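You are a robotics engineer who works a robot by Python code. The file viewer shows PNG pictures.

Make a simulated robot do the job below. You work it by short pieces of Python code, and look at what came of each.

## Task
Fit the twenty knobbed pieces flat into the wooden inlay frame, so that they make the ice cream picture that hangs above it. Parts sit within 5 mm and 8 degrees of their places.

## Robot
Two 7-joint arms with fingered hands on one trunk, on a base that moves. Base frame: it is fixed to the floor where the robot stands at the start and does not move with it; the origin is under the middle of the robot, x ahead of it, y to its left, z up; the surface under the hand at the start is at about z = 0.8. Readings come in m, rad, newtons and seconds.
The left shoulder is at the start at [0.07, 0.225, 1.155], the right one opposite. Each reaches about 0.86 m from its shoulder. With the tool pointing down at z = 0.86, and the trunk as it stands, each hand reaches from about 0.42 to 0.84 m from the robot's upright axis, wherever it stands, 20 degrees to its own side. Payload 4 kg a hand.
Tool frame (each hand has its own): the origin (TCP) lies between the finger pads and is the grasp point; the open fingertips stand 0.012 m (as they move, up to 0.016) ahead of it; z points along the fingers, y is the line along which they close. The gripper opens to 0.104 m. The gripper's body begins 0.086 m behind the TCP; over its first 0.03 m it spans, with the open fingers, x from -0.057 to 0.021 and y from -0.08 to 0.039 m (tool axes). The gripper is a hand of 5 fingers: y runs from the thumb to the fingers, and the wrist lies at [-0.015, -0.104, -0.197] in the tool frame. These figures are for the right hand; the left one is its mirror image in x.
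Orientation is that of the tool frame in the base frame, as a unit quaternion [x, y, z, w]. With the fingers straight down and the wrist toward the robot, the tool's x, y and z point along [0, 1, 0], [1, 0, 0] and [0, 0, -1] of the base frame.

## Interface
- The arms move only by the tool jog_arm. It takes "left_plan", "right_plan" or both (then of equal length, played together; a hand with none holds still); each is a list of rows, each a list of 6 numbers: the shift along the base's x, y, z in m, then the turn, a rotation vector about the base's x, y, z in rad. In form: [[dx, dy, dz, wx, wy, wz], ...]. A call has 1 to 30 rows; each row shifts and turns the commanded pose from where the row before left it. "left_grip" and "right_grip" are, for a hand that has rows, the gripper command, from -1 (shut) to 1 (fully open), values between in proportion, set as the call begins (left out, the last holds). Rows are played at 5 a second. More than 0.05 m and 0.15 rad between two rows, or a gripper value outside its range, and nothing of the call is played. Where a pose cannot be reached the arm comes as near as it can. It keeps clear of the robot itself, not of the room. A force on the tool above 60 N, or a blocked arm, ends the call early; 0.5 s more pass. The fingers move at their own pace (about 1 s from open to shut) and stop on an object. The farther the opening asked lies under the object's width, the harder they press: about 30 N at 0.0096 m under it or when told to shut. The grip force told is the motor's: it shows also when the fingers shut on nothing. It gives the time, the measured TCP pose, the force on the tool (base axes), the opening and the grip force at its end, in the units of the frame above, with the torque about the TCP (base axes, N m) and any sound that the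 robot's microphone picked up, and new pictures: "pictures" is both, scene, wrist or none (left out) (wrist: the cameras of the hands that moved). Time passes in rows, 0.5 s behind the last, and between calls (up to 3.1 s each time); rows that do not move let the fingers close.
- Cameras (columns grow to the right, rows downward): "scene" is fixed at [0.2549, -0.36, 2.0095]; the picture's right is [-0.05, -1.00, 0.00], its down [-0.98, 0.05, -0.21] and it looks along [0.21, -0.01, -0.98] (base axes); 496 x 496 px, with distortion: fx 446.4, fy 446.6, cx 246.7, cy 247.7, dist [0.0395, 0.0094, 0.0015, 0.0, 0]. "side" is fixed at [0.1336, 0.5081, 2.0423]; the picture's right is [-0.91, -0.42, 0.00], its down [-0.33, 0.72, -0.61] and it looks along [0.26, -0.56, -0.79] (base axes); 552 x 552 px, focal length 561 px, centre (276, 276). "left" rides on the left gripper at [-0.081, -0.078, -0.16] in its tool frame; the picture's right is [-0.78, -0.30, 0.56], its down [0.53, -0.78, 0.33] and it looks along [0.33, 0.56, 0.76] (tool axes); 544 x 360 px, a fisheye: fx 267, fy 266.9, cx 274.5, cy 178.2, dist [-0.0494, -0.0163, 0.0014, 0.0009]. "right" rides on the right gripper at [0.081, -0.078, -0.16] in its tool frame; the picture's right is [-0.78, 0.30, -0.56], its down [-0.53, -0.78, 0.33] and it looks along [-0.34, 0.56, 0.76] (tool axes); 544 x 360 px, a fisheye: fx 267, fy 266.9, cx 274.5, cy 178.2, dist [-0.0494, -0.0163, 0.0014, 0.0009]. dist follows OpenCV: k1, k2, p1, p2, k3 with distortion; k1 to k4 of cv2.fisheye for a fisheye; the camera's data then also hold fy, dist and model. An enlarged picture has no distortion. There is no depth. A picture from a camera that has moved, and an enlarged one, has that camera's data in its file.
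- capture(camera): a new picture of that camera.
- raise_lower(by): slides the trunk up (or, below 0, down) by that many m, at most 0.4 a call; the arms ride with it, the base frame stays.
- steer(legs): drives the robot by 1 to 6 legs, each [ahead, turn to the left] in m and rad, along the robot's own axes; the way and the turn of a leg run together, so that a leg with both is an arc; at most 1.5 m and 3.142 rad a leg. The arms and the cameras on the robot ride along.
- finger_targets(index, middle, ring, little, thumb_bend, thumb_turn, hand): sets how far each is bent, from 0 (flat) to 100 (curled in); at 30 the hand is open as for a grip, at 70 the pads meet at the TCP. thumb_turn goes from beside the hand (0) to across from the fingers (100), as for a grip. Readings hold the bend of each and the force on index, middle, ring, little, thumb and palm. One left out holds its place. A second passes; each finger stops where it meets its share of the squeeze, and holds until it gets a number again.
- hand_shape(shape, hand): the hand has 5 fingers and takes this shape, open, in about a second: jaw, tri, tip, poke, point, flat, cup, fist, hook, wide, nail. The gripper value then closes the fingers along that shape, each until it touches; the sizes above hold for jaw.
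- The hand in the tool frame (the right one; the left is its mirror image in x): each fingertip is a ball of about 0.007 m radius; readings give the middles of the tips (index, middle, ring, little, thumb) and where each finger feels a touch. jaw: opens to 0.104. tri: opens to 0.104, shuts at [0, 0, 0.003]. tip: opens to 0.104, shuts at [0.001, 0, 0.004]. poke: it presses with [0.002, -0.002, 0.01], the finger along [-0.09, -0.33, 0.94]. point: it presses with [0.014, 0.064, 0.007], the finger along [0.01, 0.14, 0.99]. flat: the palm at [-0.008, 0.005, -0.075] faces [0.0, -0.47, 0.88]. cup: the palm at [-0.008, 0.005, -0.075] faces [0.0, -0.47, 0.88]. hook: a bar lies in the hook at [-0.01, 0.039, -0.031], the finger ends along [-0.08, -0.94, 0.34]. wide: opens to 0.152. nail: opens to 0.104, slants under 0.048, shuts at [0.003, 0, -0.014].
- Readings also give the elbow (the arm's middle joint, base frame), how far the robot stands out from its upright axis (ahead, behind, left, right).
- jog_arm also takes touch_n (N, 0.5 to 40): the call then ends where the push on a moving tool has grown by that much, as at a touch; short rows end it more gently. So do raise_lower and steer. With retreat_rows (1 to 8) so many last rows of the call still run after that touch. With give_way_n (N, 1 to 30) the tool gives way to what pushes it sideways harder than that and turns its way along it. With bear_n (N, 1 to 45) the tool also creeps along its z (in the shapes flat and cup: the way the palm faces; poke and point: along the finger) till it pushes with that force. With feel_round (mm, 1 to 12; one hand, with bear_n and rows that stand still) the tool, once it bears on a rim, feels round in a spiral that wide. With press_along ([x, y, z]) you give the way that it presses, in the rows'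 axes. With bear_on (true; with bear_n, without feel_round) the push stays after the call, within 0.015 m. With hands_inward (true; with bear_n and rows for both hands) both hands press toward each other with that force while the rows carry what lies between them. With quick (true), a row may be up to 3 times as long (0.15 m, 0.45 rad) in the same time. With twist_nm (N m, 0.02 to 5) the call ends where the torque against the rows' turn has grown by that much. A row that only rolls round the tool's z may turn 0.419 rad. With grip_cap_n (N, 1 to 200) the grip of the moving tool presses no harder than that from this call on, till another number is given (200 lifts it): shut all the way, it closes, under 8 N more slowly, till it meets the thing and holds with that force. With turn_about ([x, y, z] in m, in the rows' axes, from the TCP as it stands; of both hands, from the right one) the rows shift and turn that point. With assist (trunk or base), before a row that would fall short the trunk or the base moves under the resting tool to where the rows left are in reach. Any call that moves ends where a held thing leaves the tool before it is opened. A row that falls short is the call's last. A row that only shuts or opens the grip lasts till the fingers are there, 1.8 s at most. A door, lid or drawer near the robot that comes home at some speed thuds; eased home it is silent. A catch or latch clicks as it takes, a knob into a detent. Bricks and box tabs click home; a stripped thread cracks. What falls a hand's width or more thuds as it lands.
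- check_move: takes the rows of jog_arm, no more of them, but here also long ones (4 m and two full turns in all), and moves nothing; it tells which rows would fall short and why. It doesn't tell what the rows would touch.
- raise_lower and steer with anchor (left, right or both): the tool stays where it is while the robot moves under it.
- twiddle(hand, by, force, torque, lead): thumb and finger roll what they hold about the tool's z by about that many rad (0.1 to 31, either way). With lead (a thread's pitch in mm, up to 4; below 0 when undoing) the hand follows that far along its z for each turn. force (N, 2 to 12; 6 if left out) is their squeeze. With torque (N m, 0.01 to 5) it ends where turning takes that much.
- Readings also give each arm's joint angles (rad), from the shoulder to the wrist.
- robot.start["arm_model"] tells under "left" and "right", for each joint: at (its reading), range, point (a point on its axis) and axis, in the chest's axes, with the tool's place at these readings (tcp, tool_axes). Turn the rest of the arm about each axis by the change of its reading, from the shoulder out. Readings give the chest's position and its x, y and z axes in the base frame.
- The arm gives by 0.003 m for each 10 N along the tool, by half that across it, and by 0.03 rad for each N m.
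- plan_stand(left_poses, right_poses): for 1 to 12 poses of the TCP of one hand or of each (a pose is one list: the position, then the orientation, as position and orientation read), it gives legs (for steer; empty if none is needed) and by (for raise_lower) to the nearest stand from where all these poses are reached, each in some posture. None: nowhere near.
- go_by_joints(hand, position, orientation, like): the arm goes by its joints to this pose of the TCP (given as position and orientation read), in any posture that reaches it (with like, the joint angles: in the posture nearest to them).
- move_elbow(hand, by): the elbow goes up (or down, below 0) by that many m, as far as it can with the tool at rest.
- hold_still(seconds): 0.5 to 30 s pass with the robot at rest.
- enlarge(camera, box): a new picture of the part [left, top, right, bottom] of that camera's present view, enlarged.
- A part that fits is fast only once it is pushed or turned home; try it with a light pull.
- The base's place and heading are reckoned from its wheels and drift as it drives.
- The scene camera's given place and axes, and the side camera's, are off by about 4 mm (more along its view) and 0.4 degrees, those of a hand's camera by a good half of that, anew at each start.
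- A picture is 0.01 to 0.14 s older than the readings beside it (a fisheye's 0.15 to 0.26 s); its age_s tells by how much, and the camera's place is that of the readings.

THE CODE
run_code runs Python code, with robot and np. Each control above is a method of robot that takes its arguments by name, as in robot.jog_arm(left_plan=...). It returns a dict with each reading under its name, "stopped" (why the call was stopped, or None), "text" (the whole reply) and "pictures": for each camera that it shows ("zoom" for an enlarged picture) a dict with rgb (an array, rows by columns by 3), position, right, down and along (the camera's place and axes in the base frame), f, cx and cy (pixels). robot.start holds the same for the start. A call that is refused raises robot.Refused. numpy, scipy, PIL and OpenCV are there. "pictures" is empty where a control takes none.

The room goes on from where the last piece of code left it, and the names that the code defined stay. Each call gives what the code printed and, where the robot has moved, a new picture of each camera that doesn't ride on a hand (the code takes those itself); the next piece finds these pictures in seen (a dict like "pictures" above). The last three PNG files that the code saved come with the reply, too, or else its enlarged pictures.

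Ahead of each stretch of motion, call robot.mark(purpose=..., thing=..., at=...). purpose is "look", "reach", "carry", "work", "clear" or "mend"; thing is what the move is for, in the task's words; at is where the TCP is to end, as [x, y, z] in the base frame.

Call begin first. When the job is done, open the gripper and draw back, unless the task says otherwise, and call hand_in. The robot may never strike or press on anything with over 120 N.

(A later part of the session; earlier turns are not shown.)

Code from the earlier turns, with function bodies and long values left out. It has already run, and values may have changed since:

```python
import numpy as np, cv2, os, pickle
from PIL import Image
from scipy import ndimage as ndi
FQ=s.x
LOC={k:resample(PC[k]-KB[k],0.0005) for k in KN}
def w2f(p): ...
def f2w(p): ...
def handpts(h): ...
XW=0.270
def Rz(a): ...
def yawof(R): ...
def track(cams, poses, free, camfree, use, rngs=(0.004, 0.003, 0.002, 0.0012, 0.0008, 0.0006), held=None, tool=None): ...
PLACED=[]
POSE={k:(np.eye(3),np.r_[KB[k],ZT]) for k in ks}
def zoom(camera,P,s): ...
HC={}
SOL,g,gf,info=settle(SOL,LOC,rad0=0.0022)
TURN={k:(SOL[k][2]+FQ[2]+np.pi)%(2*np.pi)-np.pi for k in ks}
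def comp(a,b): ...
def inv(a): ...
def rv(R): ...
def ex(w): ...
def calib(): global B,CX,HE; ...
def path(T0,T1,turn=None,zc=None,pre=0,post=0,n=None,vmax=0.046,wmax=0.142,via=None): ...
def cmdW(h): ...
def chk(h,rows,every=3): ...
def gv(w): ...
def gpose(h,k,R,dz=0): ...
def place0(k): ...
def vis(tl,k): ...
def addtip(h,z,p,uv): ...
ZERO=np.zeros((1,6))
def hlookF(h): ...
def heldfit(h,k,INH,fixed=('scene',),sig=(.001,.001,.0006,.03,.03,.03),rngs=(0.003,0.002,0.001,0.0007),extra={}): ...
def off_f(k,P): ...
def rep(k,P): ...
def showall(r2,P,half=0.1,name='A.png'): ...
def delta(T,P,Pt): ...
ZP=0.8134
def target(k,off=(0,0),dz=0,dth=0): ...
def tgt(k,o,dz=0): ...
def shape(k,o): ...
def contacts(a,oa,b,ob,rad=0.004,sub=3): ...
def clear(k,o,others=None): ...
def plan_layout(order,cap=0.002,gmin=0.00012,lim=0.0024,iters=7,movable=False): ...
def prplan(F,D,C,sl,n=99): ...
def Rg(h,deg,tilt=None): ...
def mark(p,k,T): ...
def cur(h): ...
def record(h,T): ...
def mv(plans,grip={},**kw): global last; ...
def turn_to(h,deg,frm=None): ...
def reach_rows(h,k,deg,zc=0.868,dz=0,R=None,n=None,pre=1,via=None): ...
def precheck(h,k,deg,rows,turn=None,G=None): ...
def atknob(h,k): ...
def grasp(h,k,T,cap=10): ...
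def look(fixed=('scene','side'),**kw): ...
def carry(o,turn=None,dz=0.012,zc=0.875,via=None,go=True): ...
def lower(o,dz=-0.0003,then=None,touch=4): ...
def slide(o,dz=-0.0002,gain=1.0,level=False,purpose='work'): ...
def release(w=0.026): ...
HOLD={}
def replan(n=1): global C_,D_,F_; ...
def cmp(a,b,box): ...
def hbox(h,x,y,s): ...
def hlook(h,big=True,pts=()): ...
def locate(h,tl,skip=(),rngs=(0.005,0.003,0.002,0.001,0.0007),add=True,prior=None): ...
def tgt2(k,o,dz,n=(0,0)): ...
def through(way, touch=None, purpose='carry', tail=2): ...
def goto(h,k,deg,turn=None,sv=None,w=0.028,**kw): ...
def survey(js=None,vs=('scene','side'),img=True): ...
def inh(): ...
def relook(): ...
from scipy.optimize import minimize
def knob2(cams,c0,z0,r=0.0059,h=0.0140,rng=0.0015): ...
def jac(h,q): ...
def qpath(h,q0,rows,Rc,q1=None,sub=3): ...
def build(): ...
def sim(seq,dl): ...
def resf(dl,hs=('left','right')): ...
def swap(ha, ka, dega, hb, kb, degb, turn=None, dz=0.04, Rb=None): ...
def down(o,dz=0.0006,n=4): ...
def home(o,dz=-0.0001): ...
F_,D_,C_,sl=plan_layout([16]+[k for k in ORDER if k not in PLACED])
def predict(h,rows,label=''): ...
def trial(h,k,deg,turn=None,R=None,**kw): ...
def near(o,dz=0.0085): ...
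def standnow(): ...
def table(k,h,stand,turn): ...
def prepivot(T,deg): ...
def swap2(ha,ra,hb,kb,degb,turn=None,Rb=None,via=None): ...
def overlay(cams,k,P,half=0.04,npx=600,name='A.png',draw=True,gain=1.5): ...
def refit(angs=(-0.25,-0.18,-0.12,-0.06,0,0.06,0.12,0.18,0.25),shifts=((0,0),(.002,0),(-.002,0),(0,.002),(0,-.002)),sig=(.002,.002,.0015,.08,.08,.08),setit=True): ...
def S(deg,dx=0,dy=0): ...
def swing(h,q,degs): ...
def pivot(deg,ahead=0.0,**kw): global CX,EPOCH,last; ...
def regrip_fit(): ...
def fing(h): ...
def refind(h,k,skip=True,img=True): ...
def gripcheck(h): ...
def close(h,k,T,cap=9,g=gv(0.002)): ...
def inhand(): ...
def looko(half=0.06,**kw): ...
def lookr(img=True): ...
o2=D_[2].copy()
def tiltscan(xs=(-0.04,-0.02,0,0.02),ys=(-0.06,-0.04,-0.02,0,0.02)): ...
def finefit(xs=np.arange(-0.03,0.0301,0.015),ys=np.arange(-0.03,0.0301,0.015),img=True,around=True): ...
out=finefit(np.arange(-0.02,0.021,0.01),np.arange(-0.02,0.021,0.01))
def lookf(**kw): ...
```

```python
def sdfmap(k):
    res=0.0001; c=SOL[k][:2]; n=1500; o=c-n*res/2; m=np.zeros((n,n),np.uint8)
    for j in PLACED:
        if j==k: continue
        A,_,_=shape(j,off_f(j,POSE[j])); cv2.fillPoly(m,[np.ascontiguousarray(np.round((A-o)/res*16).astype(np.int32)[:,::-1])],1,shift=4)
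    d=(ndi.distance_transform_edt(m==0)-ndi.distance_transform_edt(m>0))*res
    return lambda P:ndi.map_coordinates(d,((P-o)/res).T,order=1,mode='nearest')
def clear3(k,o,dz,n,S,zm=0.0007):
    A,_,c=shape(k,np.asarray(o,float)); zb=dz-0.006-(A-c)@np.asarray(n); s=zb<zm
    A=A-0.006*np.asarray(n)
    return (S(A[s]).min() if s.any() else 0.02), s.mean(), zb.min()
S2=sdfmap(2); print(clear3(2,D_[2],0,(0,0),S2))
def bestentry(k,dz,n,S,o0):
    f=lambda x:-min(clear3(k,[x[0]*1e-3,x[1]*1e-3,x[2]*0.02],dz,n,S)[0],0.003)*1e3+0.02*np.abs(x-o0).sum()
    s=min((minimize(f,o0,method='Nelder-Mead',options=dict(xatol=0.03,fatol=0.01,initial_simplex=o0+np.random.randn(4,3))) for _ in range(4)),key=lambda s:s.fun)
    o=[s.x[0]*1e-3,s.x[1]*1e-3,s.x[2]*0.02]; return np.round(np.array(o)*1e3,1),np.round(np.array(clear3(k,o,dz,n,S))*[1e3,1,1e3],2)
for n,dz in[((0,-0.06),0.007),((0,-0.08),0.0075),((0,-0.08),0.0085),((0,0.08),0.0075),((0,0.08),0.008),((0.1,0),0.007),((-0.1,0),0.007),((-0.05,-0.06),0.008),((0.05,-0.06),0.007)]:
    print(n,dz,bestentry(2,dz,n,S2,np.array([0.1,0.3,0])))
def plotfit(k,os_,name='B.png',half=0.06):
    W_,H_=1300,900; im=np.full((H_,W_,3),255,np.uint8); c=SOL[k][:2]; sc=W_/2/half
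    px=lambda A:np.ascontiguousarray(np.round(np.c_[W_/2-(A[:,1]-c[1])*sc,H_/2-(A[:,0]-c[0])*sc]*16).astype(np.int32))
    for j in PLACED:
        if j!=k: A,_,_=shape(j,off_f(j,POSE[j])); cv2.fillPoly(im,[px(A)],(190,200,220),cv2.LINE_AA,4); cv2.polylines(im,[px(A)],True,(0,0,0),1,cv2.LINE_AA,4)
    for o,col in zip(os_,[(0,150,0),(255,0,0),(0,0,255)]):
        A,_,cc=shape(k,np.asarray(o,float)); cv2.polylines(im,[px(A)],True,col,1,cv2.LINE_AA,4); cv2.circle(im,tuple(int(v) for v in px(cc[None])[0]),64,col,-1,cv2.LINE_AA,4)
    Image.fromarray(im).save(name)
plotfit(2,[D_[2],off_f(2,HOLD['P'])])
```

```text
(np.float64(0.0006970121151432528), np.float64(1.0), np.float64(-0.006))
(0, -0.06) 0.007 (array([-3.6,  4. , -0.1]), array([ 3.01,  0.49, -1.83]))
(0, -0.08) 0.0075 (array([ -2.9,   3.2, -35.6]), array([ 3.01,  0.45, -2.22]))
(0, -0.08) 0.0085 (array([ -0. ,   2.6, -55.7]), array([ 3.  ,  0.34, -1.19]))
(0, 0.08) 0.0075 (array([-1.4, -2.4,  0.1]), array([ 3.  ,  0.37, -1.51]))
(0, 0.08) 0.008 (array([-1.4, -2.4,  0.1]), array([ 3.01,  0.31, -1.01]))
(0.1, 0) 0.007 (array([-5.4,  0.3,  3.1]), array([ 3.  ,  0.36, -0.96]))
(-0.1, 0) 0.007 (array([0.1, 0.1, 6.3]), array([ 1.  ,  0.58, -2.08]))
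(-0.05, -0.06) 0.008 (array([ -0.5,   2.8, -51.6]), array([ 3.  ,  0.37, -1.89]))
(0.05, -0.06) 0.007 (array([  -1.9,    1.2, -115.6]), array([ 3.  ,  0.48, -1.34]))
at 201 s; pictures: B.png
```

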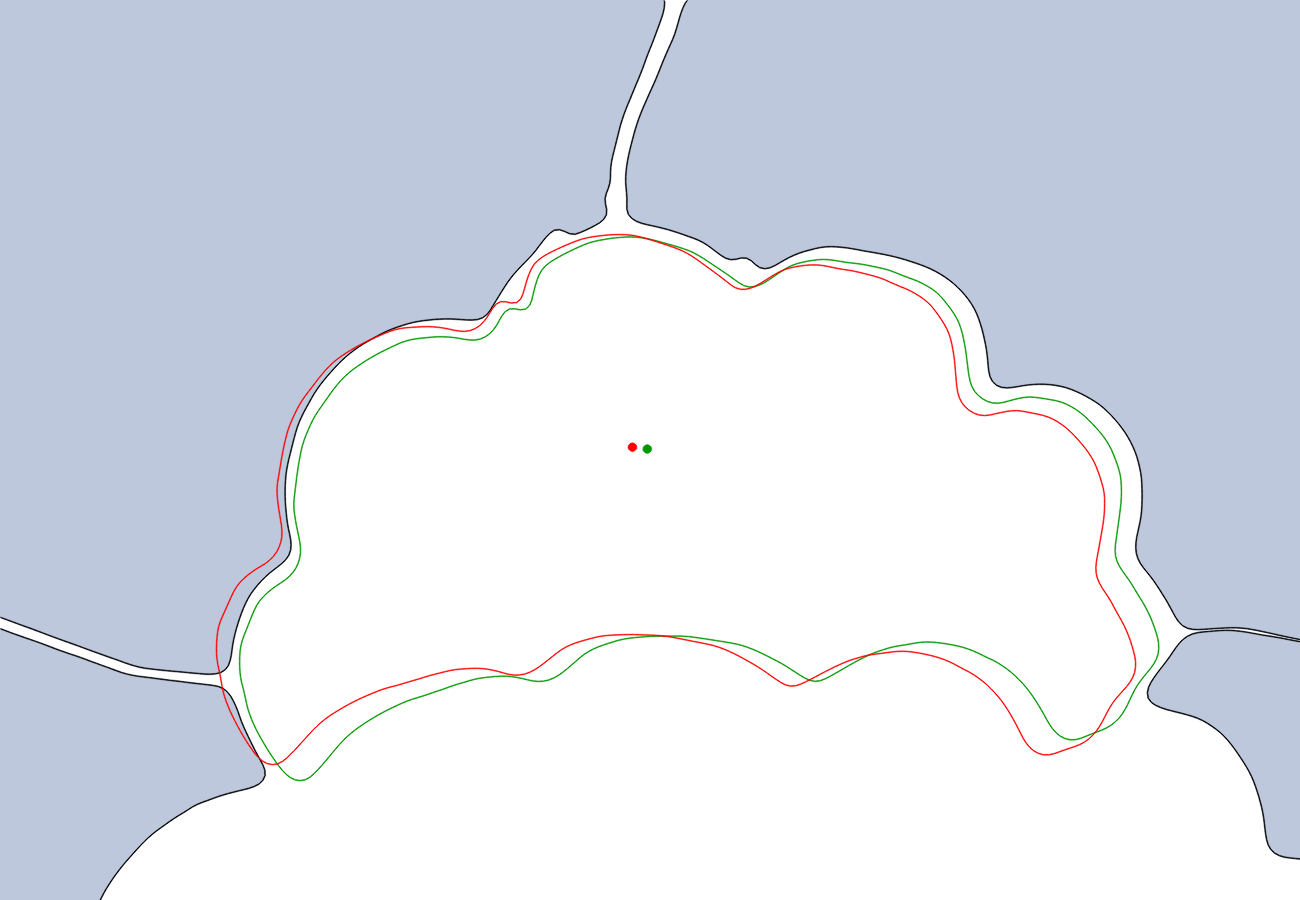

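```python
nA=(0.09,0)
for o,dz in[((-0.0022,-0.0001,0.005),0.0062),((-0.0022,-0.0005,0.005),0.0062),((-0.0022,-0.0001,0.005),0.0055),((0.0,-0.0001,0),0.0055),((0.0008,-0.0001,0),0.005),((0.0012,-0.0001,0),0.005),((0.0016,-0.0001,0),0.005)]: print(o,dz,np.round(np.array(clear3(2,o,dz,nA,S2))*[1e3,1,1e3],2))
for o in[(0.0008,-0.0001,0),(0.0011,-0.0001,0),(0.0011,-0.0005,0),(0.0011,0.0003,0)]: print(o,clear(2,np.array(o)))
through([(tgt2(2,(-0.002,-0.0002,0.008),0.0060,nA),3,'v'),(tgt2(2,(0.0011,-0.0002,0.010),0.0053,nA),2,'l')],touch=4); lookf()
```

```text
(-0.0022, -0.0001, 0.005) 0.0062 [ 0.7   0.44 -1.56]
(-0.0022, -0.0005, 0.005) 0.0062 [ 0.68  0.44 -1.56]
(-0.0022, -0.0001, 0.005) 0.0055 [ 0.7   0.51 -2.26]
(0.0, -0.0001, 0) 0.0055 [ 1.    0.51 -2.26]
(0.0008, -0.0001, 0) 0.005 [ 0.77  0.67 -2.76]
(0.0012, -0.0001, 0) 0.005 [ 0.43  0.67 -2.76]
(0.0016, -0.0001, 0) 0.005 [ 0.09  0.67 -2.76]
(0.0008, -0.0001, 0) {18: 0.32, 16: 0.86, 4: 0.73, 11: 1.54}
(0.0011, -0.0001, 0) {18: 0.07, 16: 1.03, 4: 0.43, 11: 1.64}
(0.0011, -0.0005, 0) {18: -0.12, 16: 0.74, 4: 0.61, 11: 2.01}
(0.0011, 0.0003, 0) {18: -0.09, 16: 1.36, 4: 0.25, 11: 1.28}
 l t202.9 f[0.1111 0.0113] z0.8316 yaw-120.9 | vs cmd [ 1.   1.5 -0.7] [-1.  1. -2.] | F[-0.2, -0.4, -0.4] w0.0050 g9.1 | q[ 1.17  0.36 -1.07  0.74  1.81 -1.55 -1.54] elb[-0.07  0.26  1.04]
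 loc [ 0.8  0.9  1.6 -0.1 -0.8  0.7] sd [0.05 0.05 0.08 0.54 0.42 0.35] le/1:182(0.14) le/3:259(0.11) le/4:206(0.09) le/6:146(0.09) le/7:216(0.08) le/10:79(0.10) le/11:185(0.09) le/15:192(0.07) le/16:62(0.19) le/17:93(0.12) le/18:8(0.05) le/19:91(0.06) le/0:138(0.09)
 held [-4.300e-01  2.000e-01 -2.000e-02 -8.970e+00  1.128e+01  2.340e+01] sd [ 0.21  0.21  0.4  14.23 20.21  8.91] le/2:55(0.20) sc/2:67(0.17) si/2:91(0.17)
 tool err [-0.92 -0.04  0.01] [-4.   0.7 -4.5]
piece 2 off X-0.30 Y-0.25 th28.1mrad z4.30 tilt(98,18) clear {18: 0.56, 16: 0.36, 4: 1.27, 11: 1.47}
 fine piece 2 off X-0.24 Y-0.05 th37.3mrad z3.78 tilt(111,20) best 162 sd [10.3  6.8  0.1  0.1  3.3  0.2] {18: 0.2, 16: 0.56, 4: 1.08, 11: 1.39}
in hand [-0.9  1.2 14.9] [  26.   29. -999.] [[-0.0098, 0.0092, 0.0031], [0.0079, 0.0067, 0.0032], [0.0002, -0.0093, 0.0022]]
at 203 s; pictures: scene, side, A.png
```

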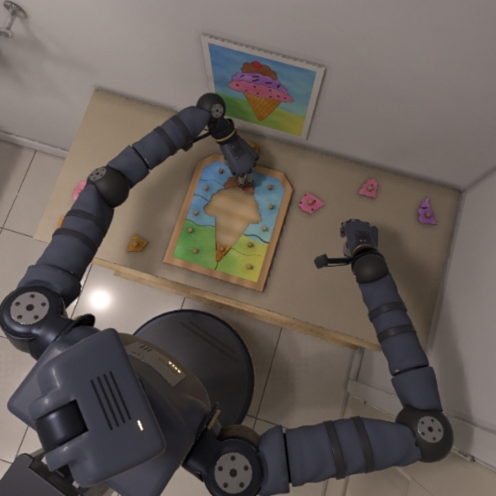

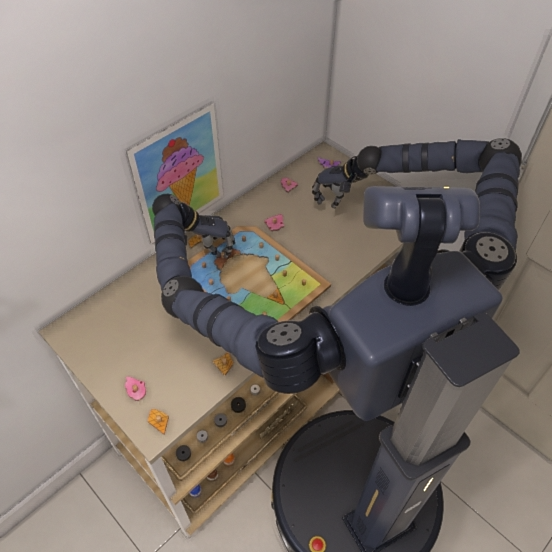

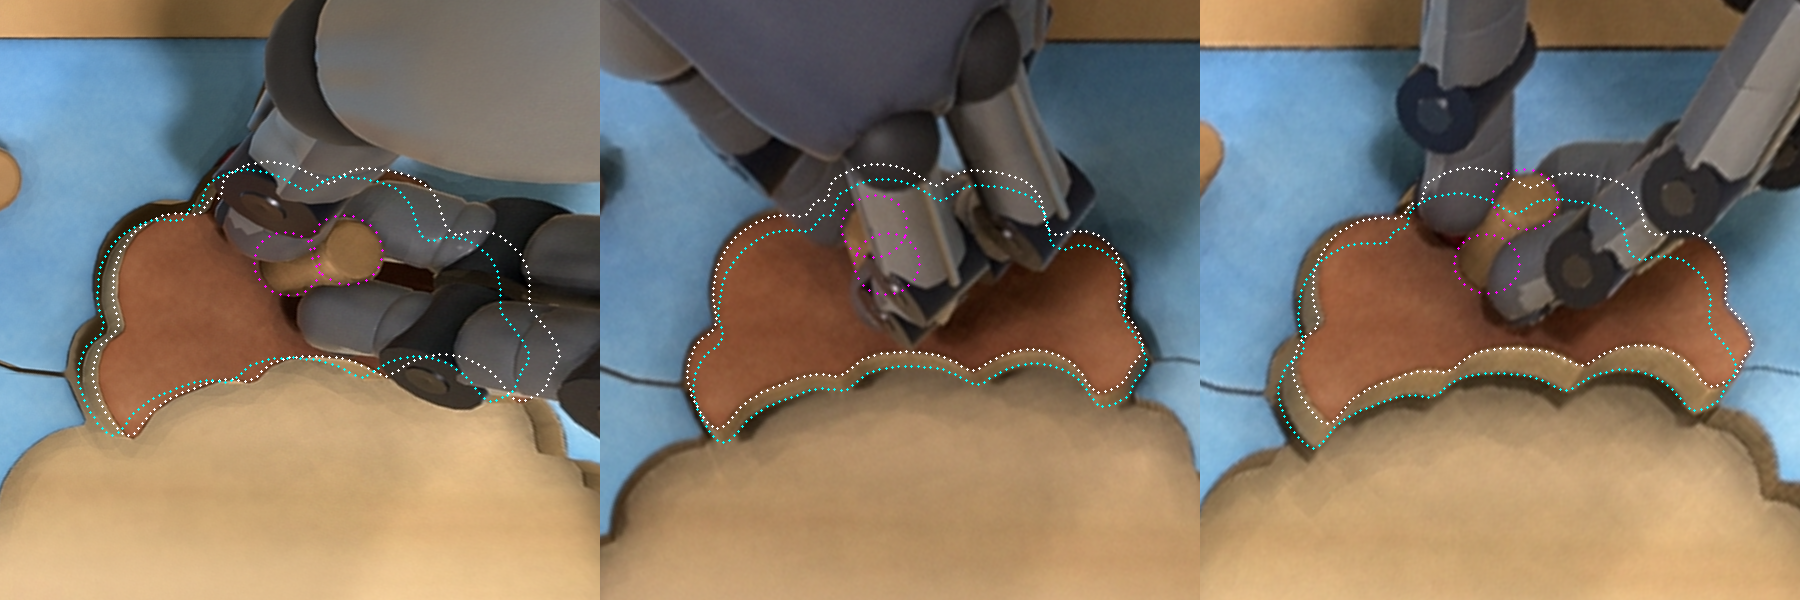

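```python
HOLD['P']=tgt2(2,(-0.00028,-0.0002,0.032),0.0051,(0.102,0.008)); HOLD['INH']=comp(inv(HOLD['T']),HOLD['P'])
through([(tgt2(2,(0.0003,0.0001,0.008),0.0044,(0.06,0)),2,'l'),(tgt2(2,(0.0005,0.0,0.003),0.0008),3,'l')],touch=5); lookf()
```

```text
l t204.6 f[0.1106 0.0104] z0.8281 yaw-122.6 | vs cmd [0.5 0.3 0. ] [3. 5. 0.] | F[0.7, -0.1, 0.6] w0.0050 g9.1 | q[ 1.14  0.41 -1.08  0.89  1.76 -1.47 -1.52] elb[-0.07  0.28  1.04]
 loc [ 1.1  0.8 -0.3 -0.4 -0.1  1.4] sd [0.05 0.05 0.07 0.64 0.41 0.35] le/1:166(0.20) le/3:249(0.08) le/4:212(0.08) le/6:156(0.07) le/7:213(0.08) le/10:92(0.06) le/11:182(0.12) le/15:190(0.08) le/16:56(0.17) le/17:92(0.12) le/18:5(0.30) le/19:43(0.25) le/0:105(0.09)
 held [-0.03 -0.14  0.02  8.93  2.2  11.94] sd [ 0.23  0.19  0.32  8.35 17.    8.78] le/2:59(0.24) sc/2:29(0.34) si/2:49(0.31)
 tool err [ 0.05 -0.07 -1.05] [0.6 4.9 5.6]
piece 2 off X0.51 Y-0.20 th20.6mrad z-1.22 tilt(10,-8) clear {18: 0.07, 16: 0.76, 4: 1.0, 11: 1.72}
 fine piece 2 off X0.73 Y-0.15 th25.3mrad z-1.44 tilt(21,-5) best 119 sd [14.7  7.4  0.1  0.1  4.4  0.3] {18: -0.32, 16: 0.9, 4: 0.77, 11: 1.81}
in hand [-0.7  1.3 14.8] [  40.   39. -998.] [[-0.0098, 0.0092, 0.0031], [0.0079, 0.0067, 0.0032], [0.0002, -0.0093, 0.0022]]
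at 205 s; pictures: scene, side, A.png
```

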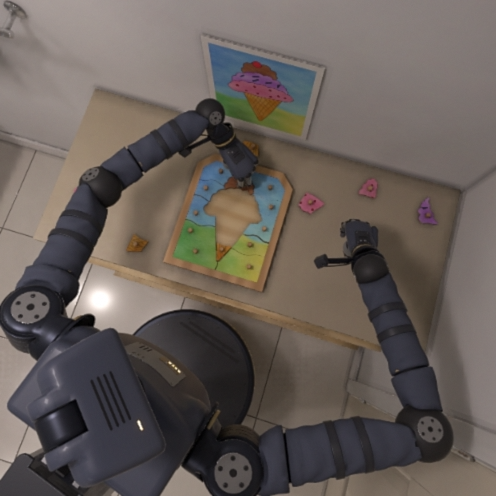

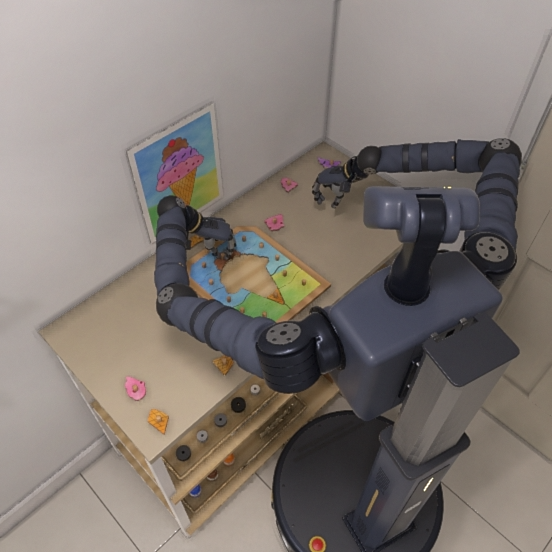

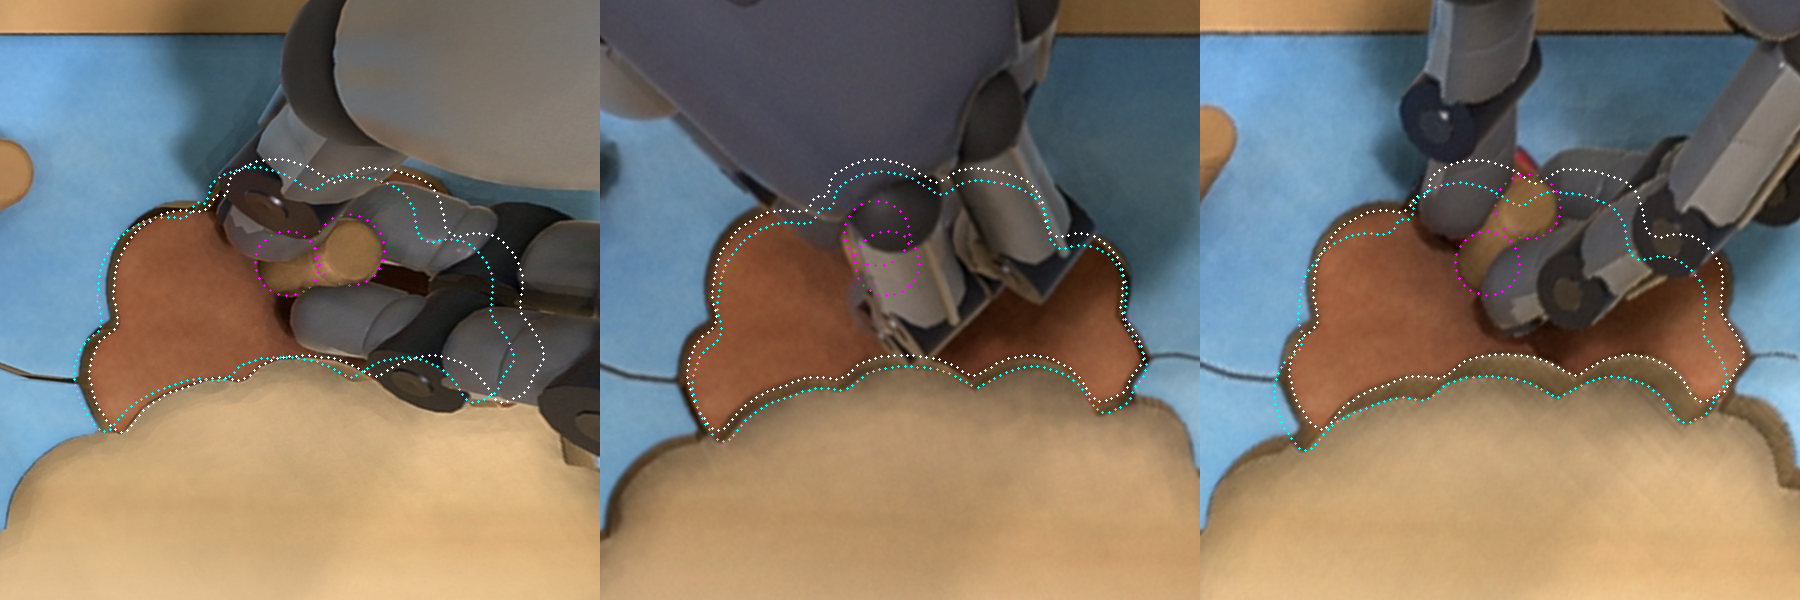

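```python
HOLD['P']=tgt2(2,(0.0006,-0.0002,0.022),0.0); HOLD['INH']=comp(inv(HOLD['T']),HOLD['P'])
through([(tgt2(2,(0.0014,0.0,0.002),0.0),2,'l')],purpose='work',grip_cap_n=2.5); lookf()
if HOLD['P'][1][2]-ZP<0.001: release(0.024)
```

```text
l t205.7 f[0.1111 0.0107] z0.8284 yaw-123.6 | vs cmd [0.2 0.4 0.3] [-0.  3.  2.] | F[-1.2, 1.2, 0.4] w0.0057 g2.2 | q[ 1.15  0.4  -1.08  0.86  1.76 -1.49 -1.54] elb[-0.07  0.28  1.04]
 loc [ 1.3  0.7 -0.7  0.9 -0.1  0.5] sd [0.05 0.05 0.07 0.64 0.41 0.36] le/1:169(0.20) le/3:253(0.08) le/4:197(0.09) le/6:154(0.07) le/7:217(0.08) le/10:97(0.07) le/11:184(0.11) le/15:192(0.08) le/16:53(0.19) le/17:91(0.12) le/18:6(0.23) le/19:46(0.27) le/0:112(0.09)
 held [-0.   -0.38 -0.17  2.35 -6.35 -1.22] sd [ 0.23  0.17  0.35 12.1  19.99  9.87] le/2:59(0.16) sc/2:33(0.26) si/2:41(0.32)
 tool err [ 0.05 -0.17  0.48] [-0.4  1.3  2. ]
piece 2 off X1.57 Y-0.54 th2.8mrad z-0.69 tilt(-4,-4) clear {18: -0.51, 16: 0.92, 4: 0.19, 11: 2.25}
 fine piece 2 off X1.66 Y-0.52 th8.2mrad z-0.56 tilt(13,5) best 122 sd [8.3 7.6 0.1 0.  2.7 0.2] {18: -0.63, 16: 0.97, 4: 0.09, 11: 2.3}
in hand [-0.4  1.6 14.4] [  26.   36. -999.] [[-0.0093, 0.01, 0.0043], [0.0097, 0.0095, 0.0032], [-0.0019, -0.0104, 0.0032]]
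at 207 s; pictures: scene, side, A.png
```

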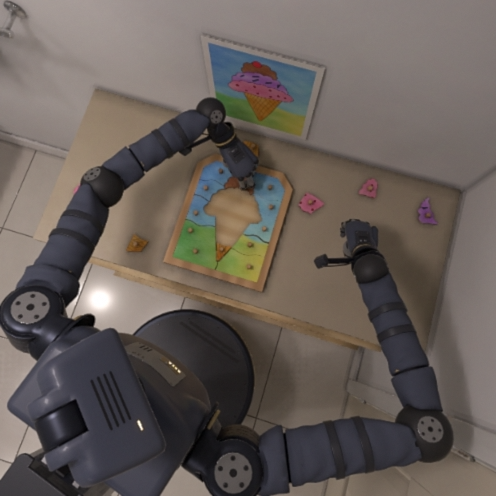

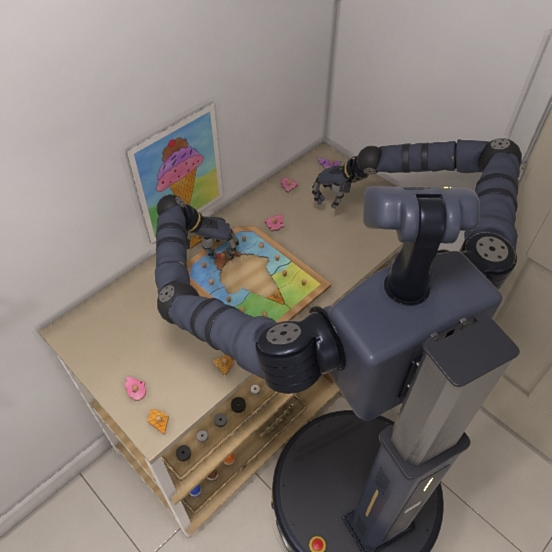

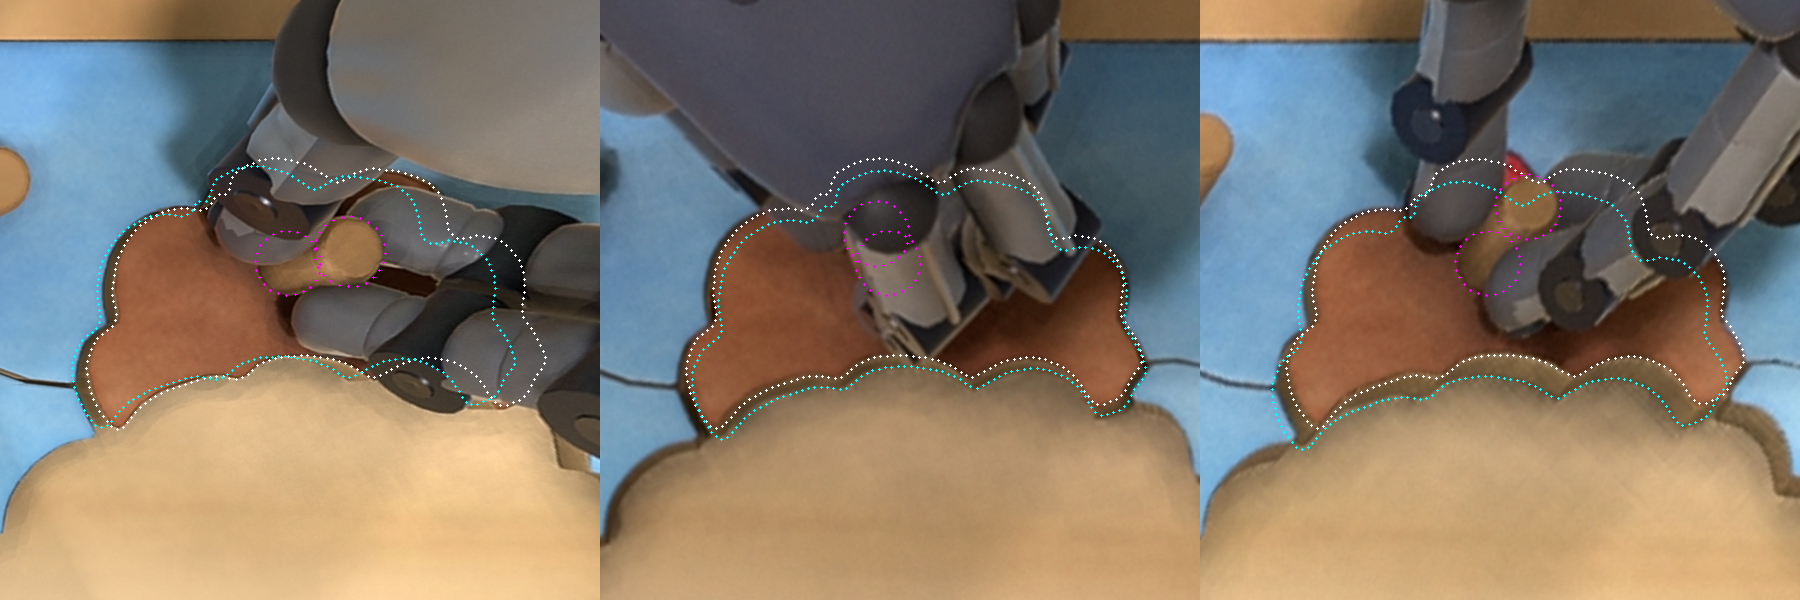

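```python
hp=handpts('left'); print(np.round(hp,3).tolist())
def Rlean(h,deg,lean,axis=(0,-1,0)): return ex(Rz(FQ[2])@np.array(axis,float)*np.radians(lean))@Rg(h,deg)
for d in(10,20,30,40,50,60):
    s=''
    for ln in(0,3,5,7):
        G=gpose('left',10,Rlean('left',d,ln)); Pw=w2f(hp[:,:3]@G[0].T+G[1]); g=XW-Pw[:,0]-hp[:,3]; s+=' %d:%.1f(%d)'%(ln,g.min()*1e3,g.argmin())
    print(d,s)
print(w2f(POSE[10][1]),np.degrees(TURN[10]))
c=np.r_[f2w(np.array([0.235,0.0])),0.83]
Image.fromarray(np.hstack([zoom(v,c,70)['rgb'][:496,:496] for v in('scene','side')])).save('B.png')
```

```text
[[-0.081, -0.078, -0.16, 0.028], [-0.095, -0.09, -0.18, 0.025], [0.015, -0.104, -0.197, 0.048], [0.018, -0.03, -0.1, 0.043], [0.0, 0.02, -0.06, 0.025], [0.04, 0.02, -0.06, 0.022], [0.0, 0.025, 0.0, 0.01], [0.04, 0.03, -0.02, 0.015]]
10  0:3.6(4) 3:7.5(4) 5:10.1(4) 7:12.8(4)
20  0:4.3(4) 3:8.2(4) 5:10.9(4) 7:13.5(4)
30  0:5.6(4) 3:9.5(4) 5:12.2(4) 7:14.8(4)
40  0:7.4(4) 3:11.3(4) 5:14.0(4) 7:16.6(4)
50  0:8.3(0) 3:13.6(4) 5:16.2(4) 7:18.9(4)
60  0:-14.3(1) 3:-4.2(1) 5:2.7(1) 7:9.5(1)
[0.22233995 0.00387884] -175.83134781646615
at 207 s; pictures: B.png
```

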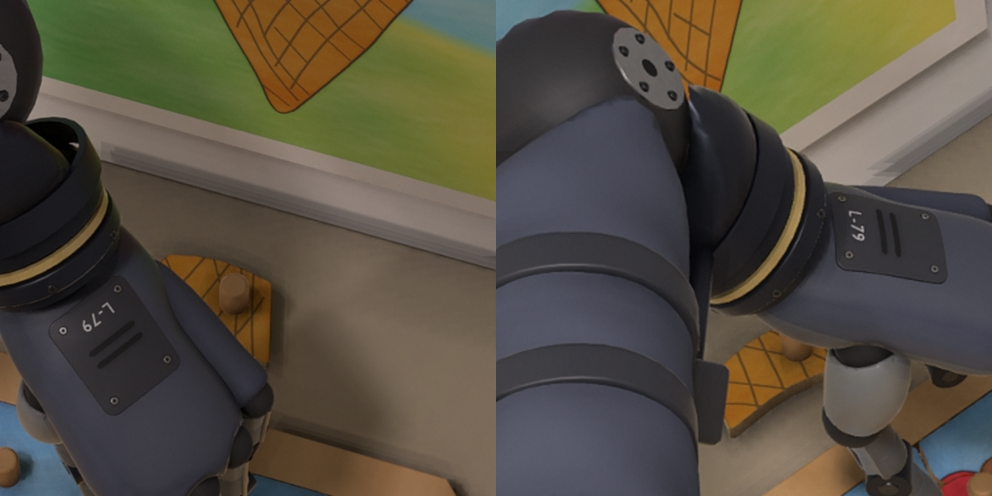

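```python
h='left'; k=10; R10=Rlean(h,44,5); G=gpose(h,k,R10); print(np.round(w2f(G[1]),4),G[1][2],np.round(G[0].T@(POSE[k][1]-G[1])*1e3,1))
Pre=(G[0],G[1]+Rz(FQ[2])@[-0.008,0,0.024]); T0=cmdW(h); via=Rz(FQ[2])@[-0.02,0,0]
rows=path(T0,Pre,turn=turn_to(h,44),zc=0.866,pre=1,post=0,via=via); print(len(rows)); predict(h,rows); c=chk(h,rows); print(c)
TG=comp(target(k,dz=0.012),inv(comp(inv(G),POSE[k]))); al=np.vstack([rows,path(Pre,G),path(G,TG,turn=TURN[k],zc=0.866,pre=1,post=1,via=Rz(FQ[2])@[-0.03,0,0])]); predict(h,al); c2=chk(h,al,every=3); print(c2)
```

```text
[0.2215 0.0032] 0.8198834458941582 [ 0.8  0.  14.5]
24
   joint margins [1.79 0.53 1.42 0.83 1.09 0.34 1.29] elbow zmin 1.02 Ymin 0.19 walls [0.023 0.439] q6 min 0.95
every row is in reach
   joint margins [1.79 0.5  1.29 0.59 0.98 0.33 1.29] elbow zmin 1.01 Ymin 0.18 walls [0.015 0.439] q6 min 0.89
every row is in reach
at 207 s; pictures: scene, side
```

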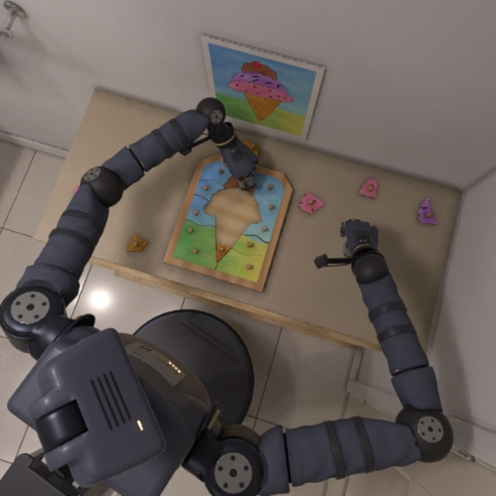

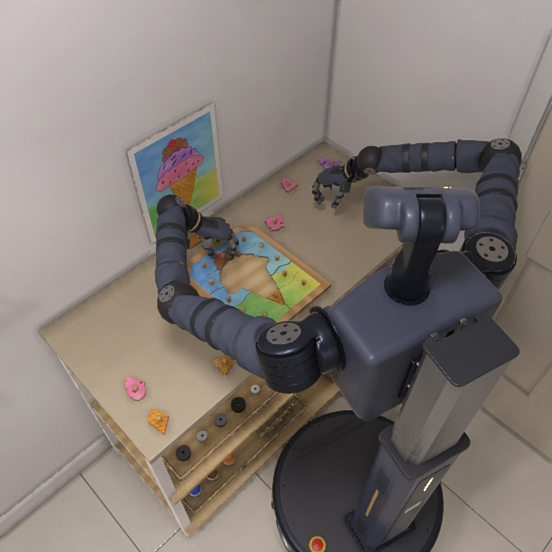

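```python
mark('reach',k,G); mv({h:np.vstack([rows,ZERO,ZERO])},{h:gv(0.025)}); T=refind(h,k); survey([2])
c=np.r_[f2w(np.array([0.235,0.0])),0.86]
Image.fromarray(np.hstack([zoom(v,c,90)['rgb'][:496,:496] for v in('scene','side')]+[cv2.resize(HC[h]['rgb'],(750,496))])).save('A.png')
```

```text
l t212.4 f[0.2143 0.0017] z0.8427 yaw43.9 | vs cmd [ 0.2 -1.7 -1.2] [ 6. -1. -2.] | F[-1.0, -0.2, 0.5] w0.0245 g0.1 | q[ 1.14  0.12 -1.1   0.91  0.26 -1.66  1.69] elb[-0.08  0.18  1.03]
 loc [ 0.9 -1.1  0.7 -3.1  4.6 -0.6] sd [0.17 0.37 0.98 5.1  5.64 1.41] le/2:68(0.18) le/4:117(0.08) le/18:123(0.12) le/0:62(0.12)
 knob chg [ 0.1 -0.7]
 moved [ 0.  -0.7  0. ] [-0.  0. -1.] le/10:92(0.10)
 knob in tool [-1.8  4.5 38.8]
  frame chg [-0.   -0.03  0.2 ] sc/0:371(0.12) si/0:313(0.16)
  piece 2 off X1.61 Y-0.15 th-5.8mrad z-1.05 tilt(0,-2) chg [ -0.1   0.4 -13.8] sd [0.31 0.36 0.42 8.19] UNSEEN
  offs {18: [0.4, -0.5, 1.3], 16: [1.4, -0.3, 4.3], 19: [-0.3, 0.5, -3.2], 4: [0.7, 0.1, -1.7], 6: [-1.4, 0.5, -1.0], 3: [-0.4, -0.7, -5.2], 11: [0.9, 0.5, -1.0], 15: [2.3, -0.6, 6.4], 1: [-0.8, -0.5, -6.8], 7: [-0.5, 0.4, -6.5], 17: [2.0, 0.3, -34.7], 2: [1.7, -0.5, 8.0]}
at 212 s; pictures: scene, side, C.png, B.png, A.png
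```

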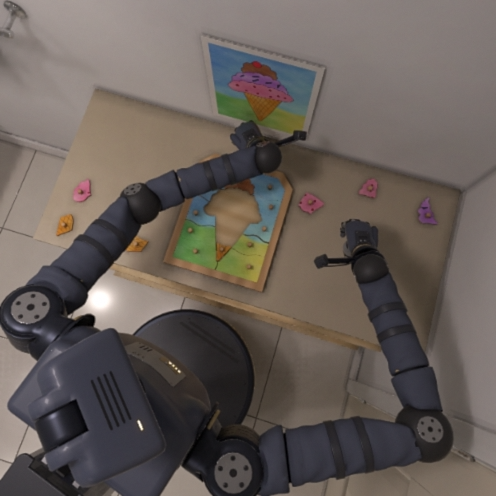

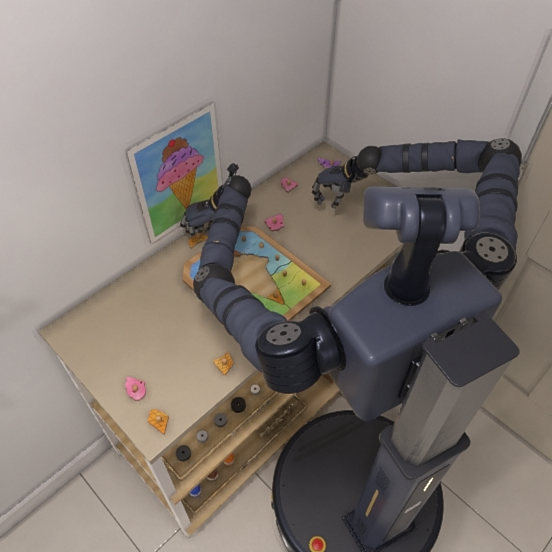

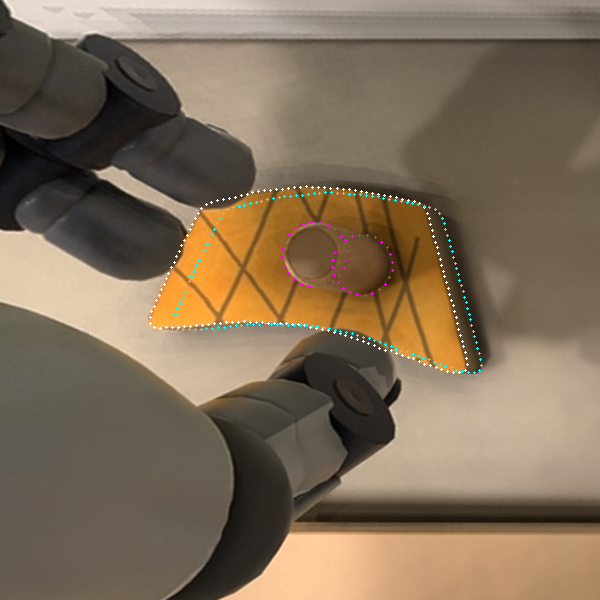

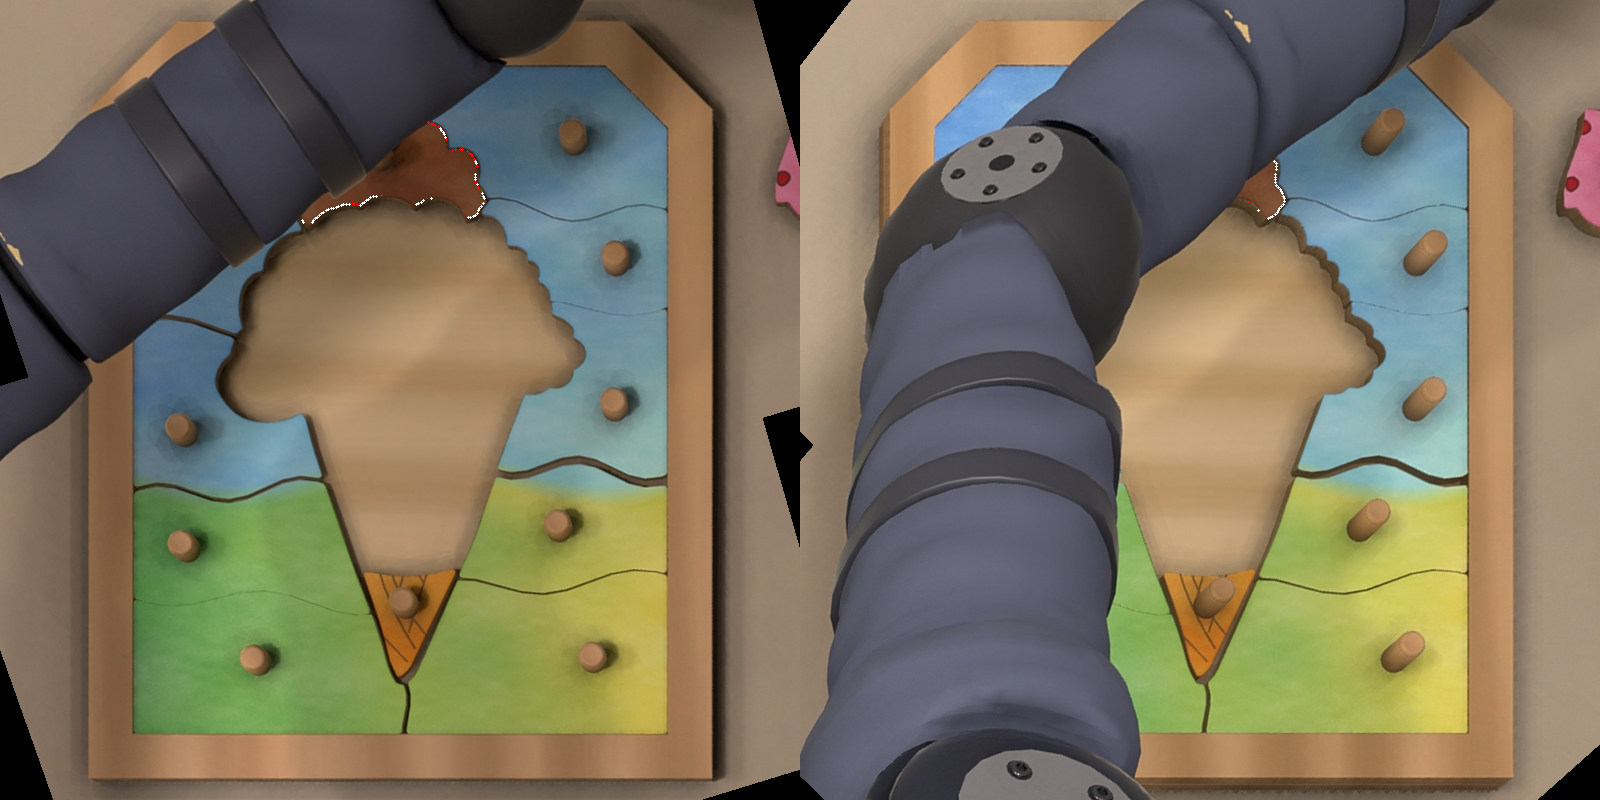

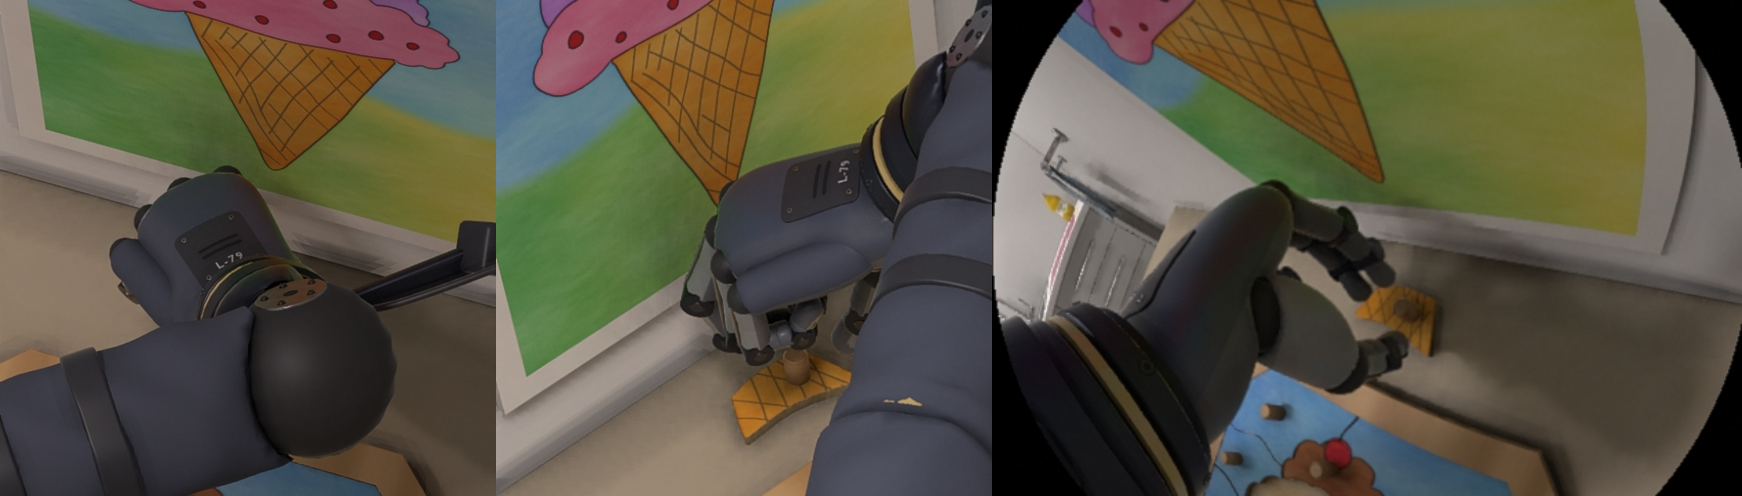

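```python
def descend(h,k,T,R=None,touch=None,n=3):
    G=gpose(h,k,T[0] if R is None else R); d=np.r_[G[1]-T[1],rv(G[0]@T[0].T)]; lat=d*[1,1,0,1,1,1]; dn=d*[0,0,1,0,0,0]; print(' descend',np.round(d*1e3,1))
    rows=np.array([lat*0.7+dn*0.25,lat*0.3+dn*0.45,dn*0.3]) if n==3 else np.array([lat*0.6+dn*0.2,lat*0.4+dn*0.35,dn*0.3,dn*0.15])
    mark('reach',k,G); mv({h:np.vstack([rows,ZERO,ZERO])},**({} if touch is None else dict(touch_n=touch))); fing(h)
    return refind(h,k)
T=descend(h,k,T,touch=6)
```

```text
descend [  7.3  -1.1 -23.7   0.    0.    0. ]
 l t214.0 f[0.2211 0.0026] z0.8203 yaw43.6 | vs cmd [-0.5 -1.7  0.4] [ 3.  0. -6.] | F[-0.4, 0.7, 1.7] w0.0249 g0.1 | q[ 1.13  0.09 -1.1   0.82  0.24 -1.58  1.7 ] elb[-0.09  0.17  1.03]
  F [0.0, 0.0, 0.0, 0.0, 1.3, 0.1] w 0.0249 g 0.1 tips [[-9.7, 19.2, 4.4], [7.9, 20.0, 3.5], [-0.4, -20.3, 3.3]] touch [None, None, [-4.3, -22.9, 11.9]]
 loc [-0.3  0.1 -0.4 -1.  -0.7 -2. ] sd [0.12 0.75 1.14 8.68 7.31 2.83] le/2:30(0.18) le/4:86(0.03) le/18:90(0.11) le/0:55(0.11)
 knob chg [-0.3  0.1]
 moved [-0.3  0.1 -0. ] [-0.  0. -8.] le/10:35(0.06)
 knob in tool [ 0.  -0.2 13.6]
at 214 s; pictures: scene, side, C.png
```

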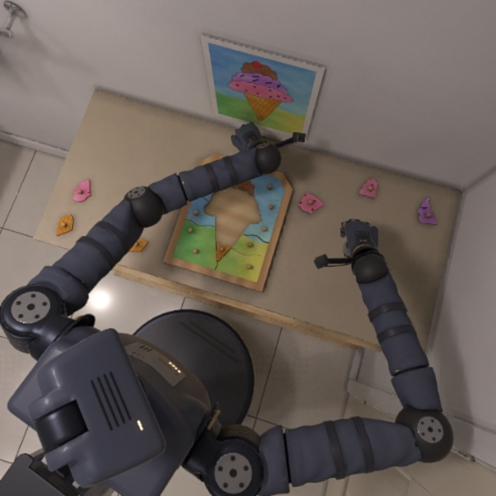

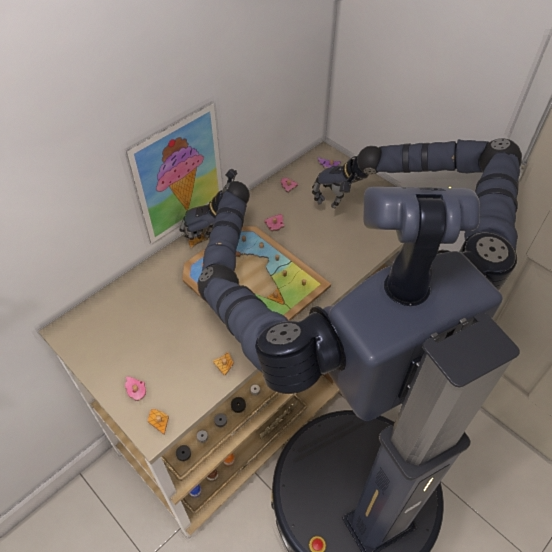

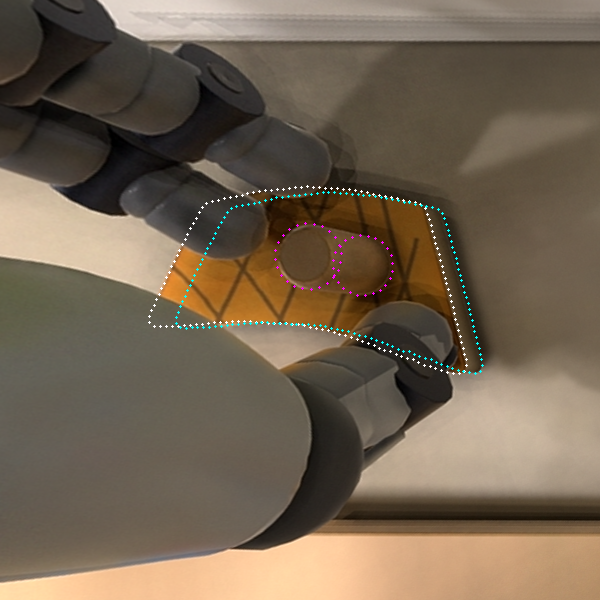

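```python
mark('reach',k,T); mv({h:np.array([[0,0,0.0008,0,0,0]]+[ZERO[0]]*6)},{h:gv(0.002)},grip_cap_n=8); ok=gripcheck(h); print(ok)
tl=hlook(h); res,cpw=locate(h,tl,skip=[k],prior=(T[0],T[1]+[0,0,0.0008]),add=False); T=comp(cpw,inv(HE[h])); record(h,T)
HOLD.update(h=h,k=k,T=T,P=POSE[k]); inhand()
```

```text
l t216.4 f[0.2224 0.0032] z0.8210 yaw43.6 | vs cmd [ 1.1 -1.   0.2] [ 2.  0. -5.] | F[0.2, 0.2, 0.9] w0.0055 g7.0 | q[ 1.13  0.09 -1.1   0.82  0.24 -1.58  1.7 ] elb[-0.09  0.17  1.03]
  F [4.1, 4.4, 0.0, 0.1, 5.4, 0.1] w 0.0055 g 7.0 tips [[-7.7, 6.8, 4.0], [8.5, 6.6, 4.1], [-0.2, -11.5, 2.2]] touch [[-4.5, 5.2, 3.4], [4.5, 3.1, 3.9], [0.0, -5.1, 2.8]]
  knob by tips [ 0.3 -0.2] res [-0.4 -0.4 -0.5] angles [139.  40. -93.]
True
 loc [ 0.2 -0.  -0.1  0.  -0.1  0.2] sd [0.08 0.3  0.38 1.91 1.92 1.12] le/2:31(0.17) le/4:87(0.03) le/18:91(0.11) le/0:69(0.12)
 knob chg [-0.6  1.1]
 moved [-0.7  1.2  0. ] [ 0.  0. 99.] le/10:13(0.40)
in hand [ 1.6 -0.6 14.2] [ -57.   78. -995.] [[-0.0077, 0.0068, 0.004], [0.0085, 0.0066, 0.0041], [-0.0002, -0.0115, 0.0022]]
at 216 s; pictures: scene, side, C.png
```

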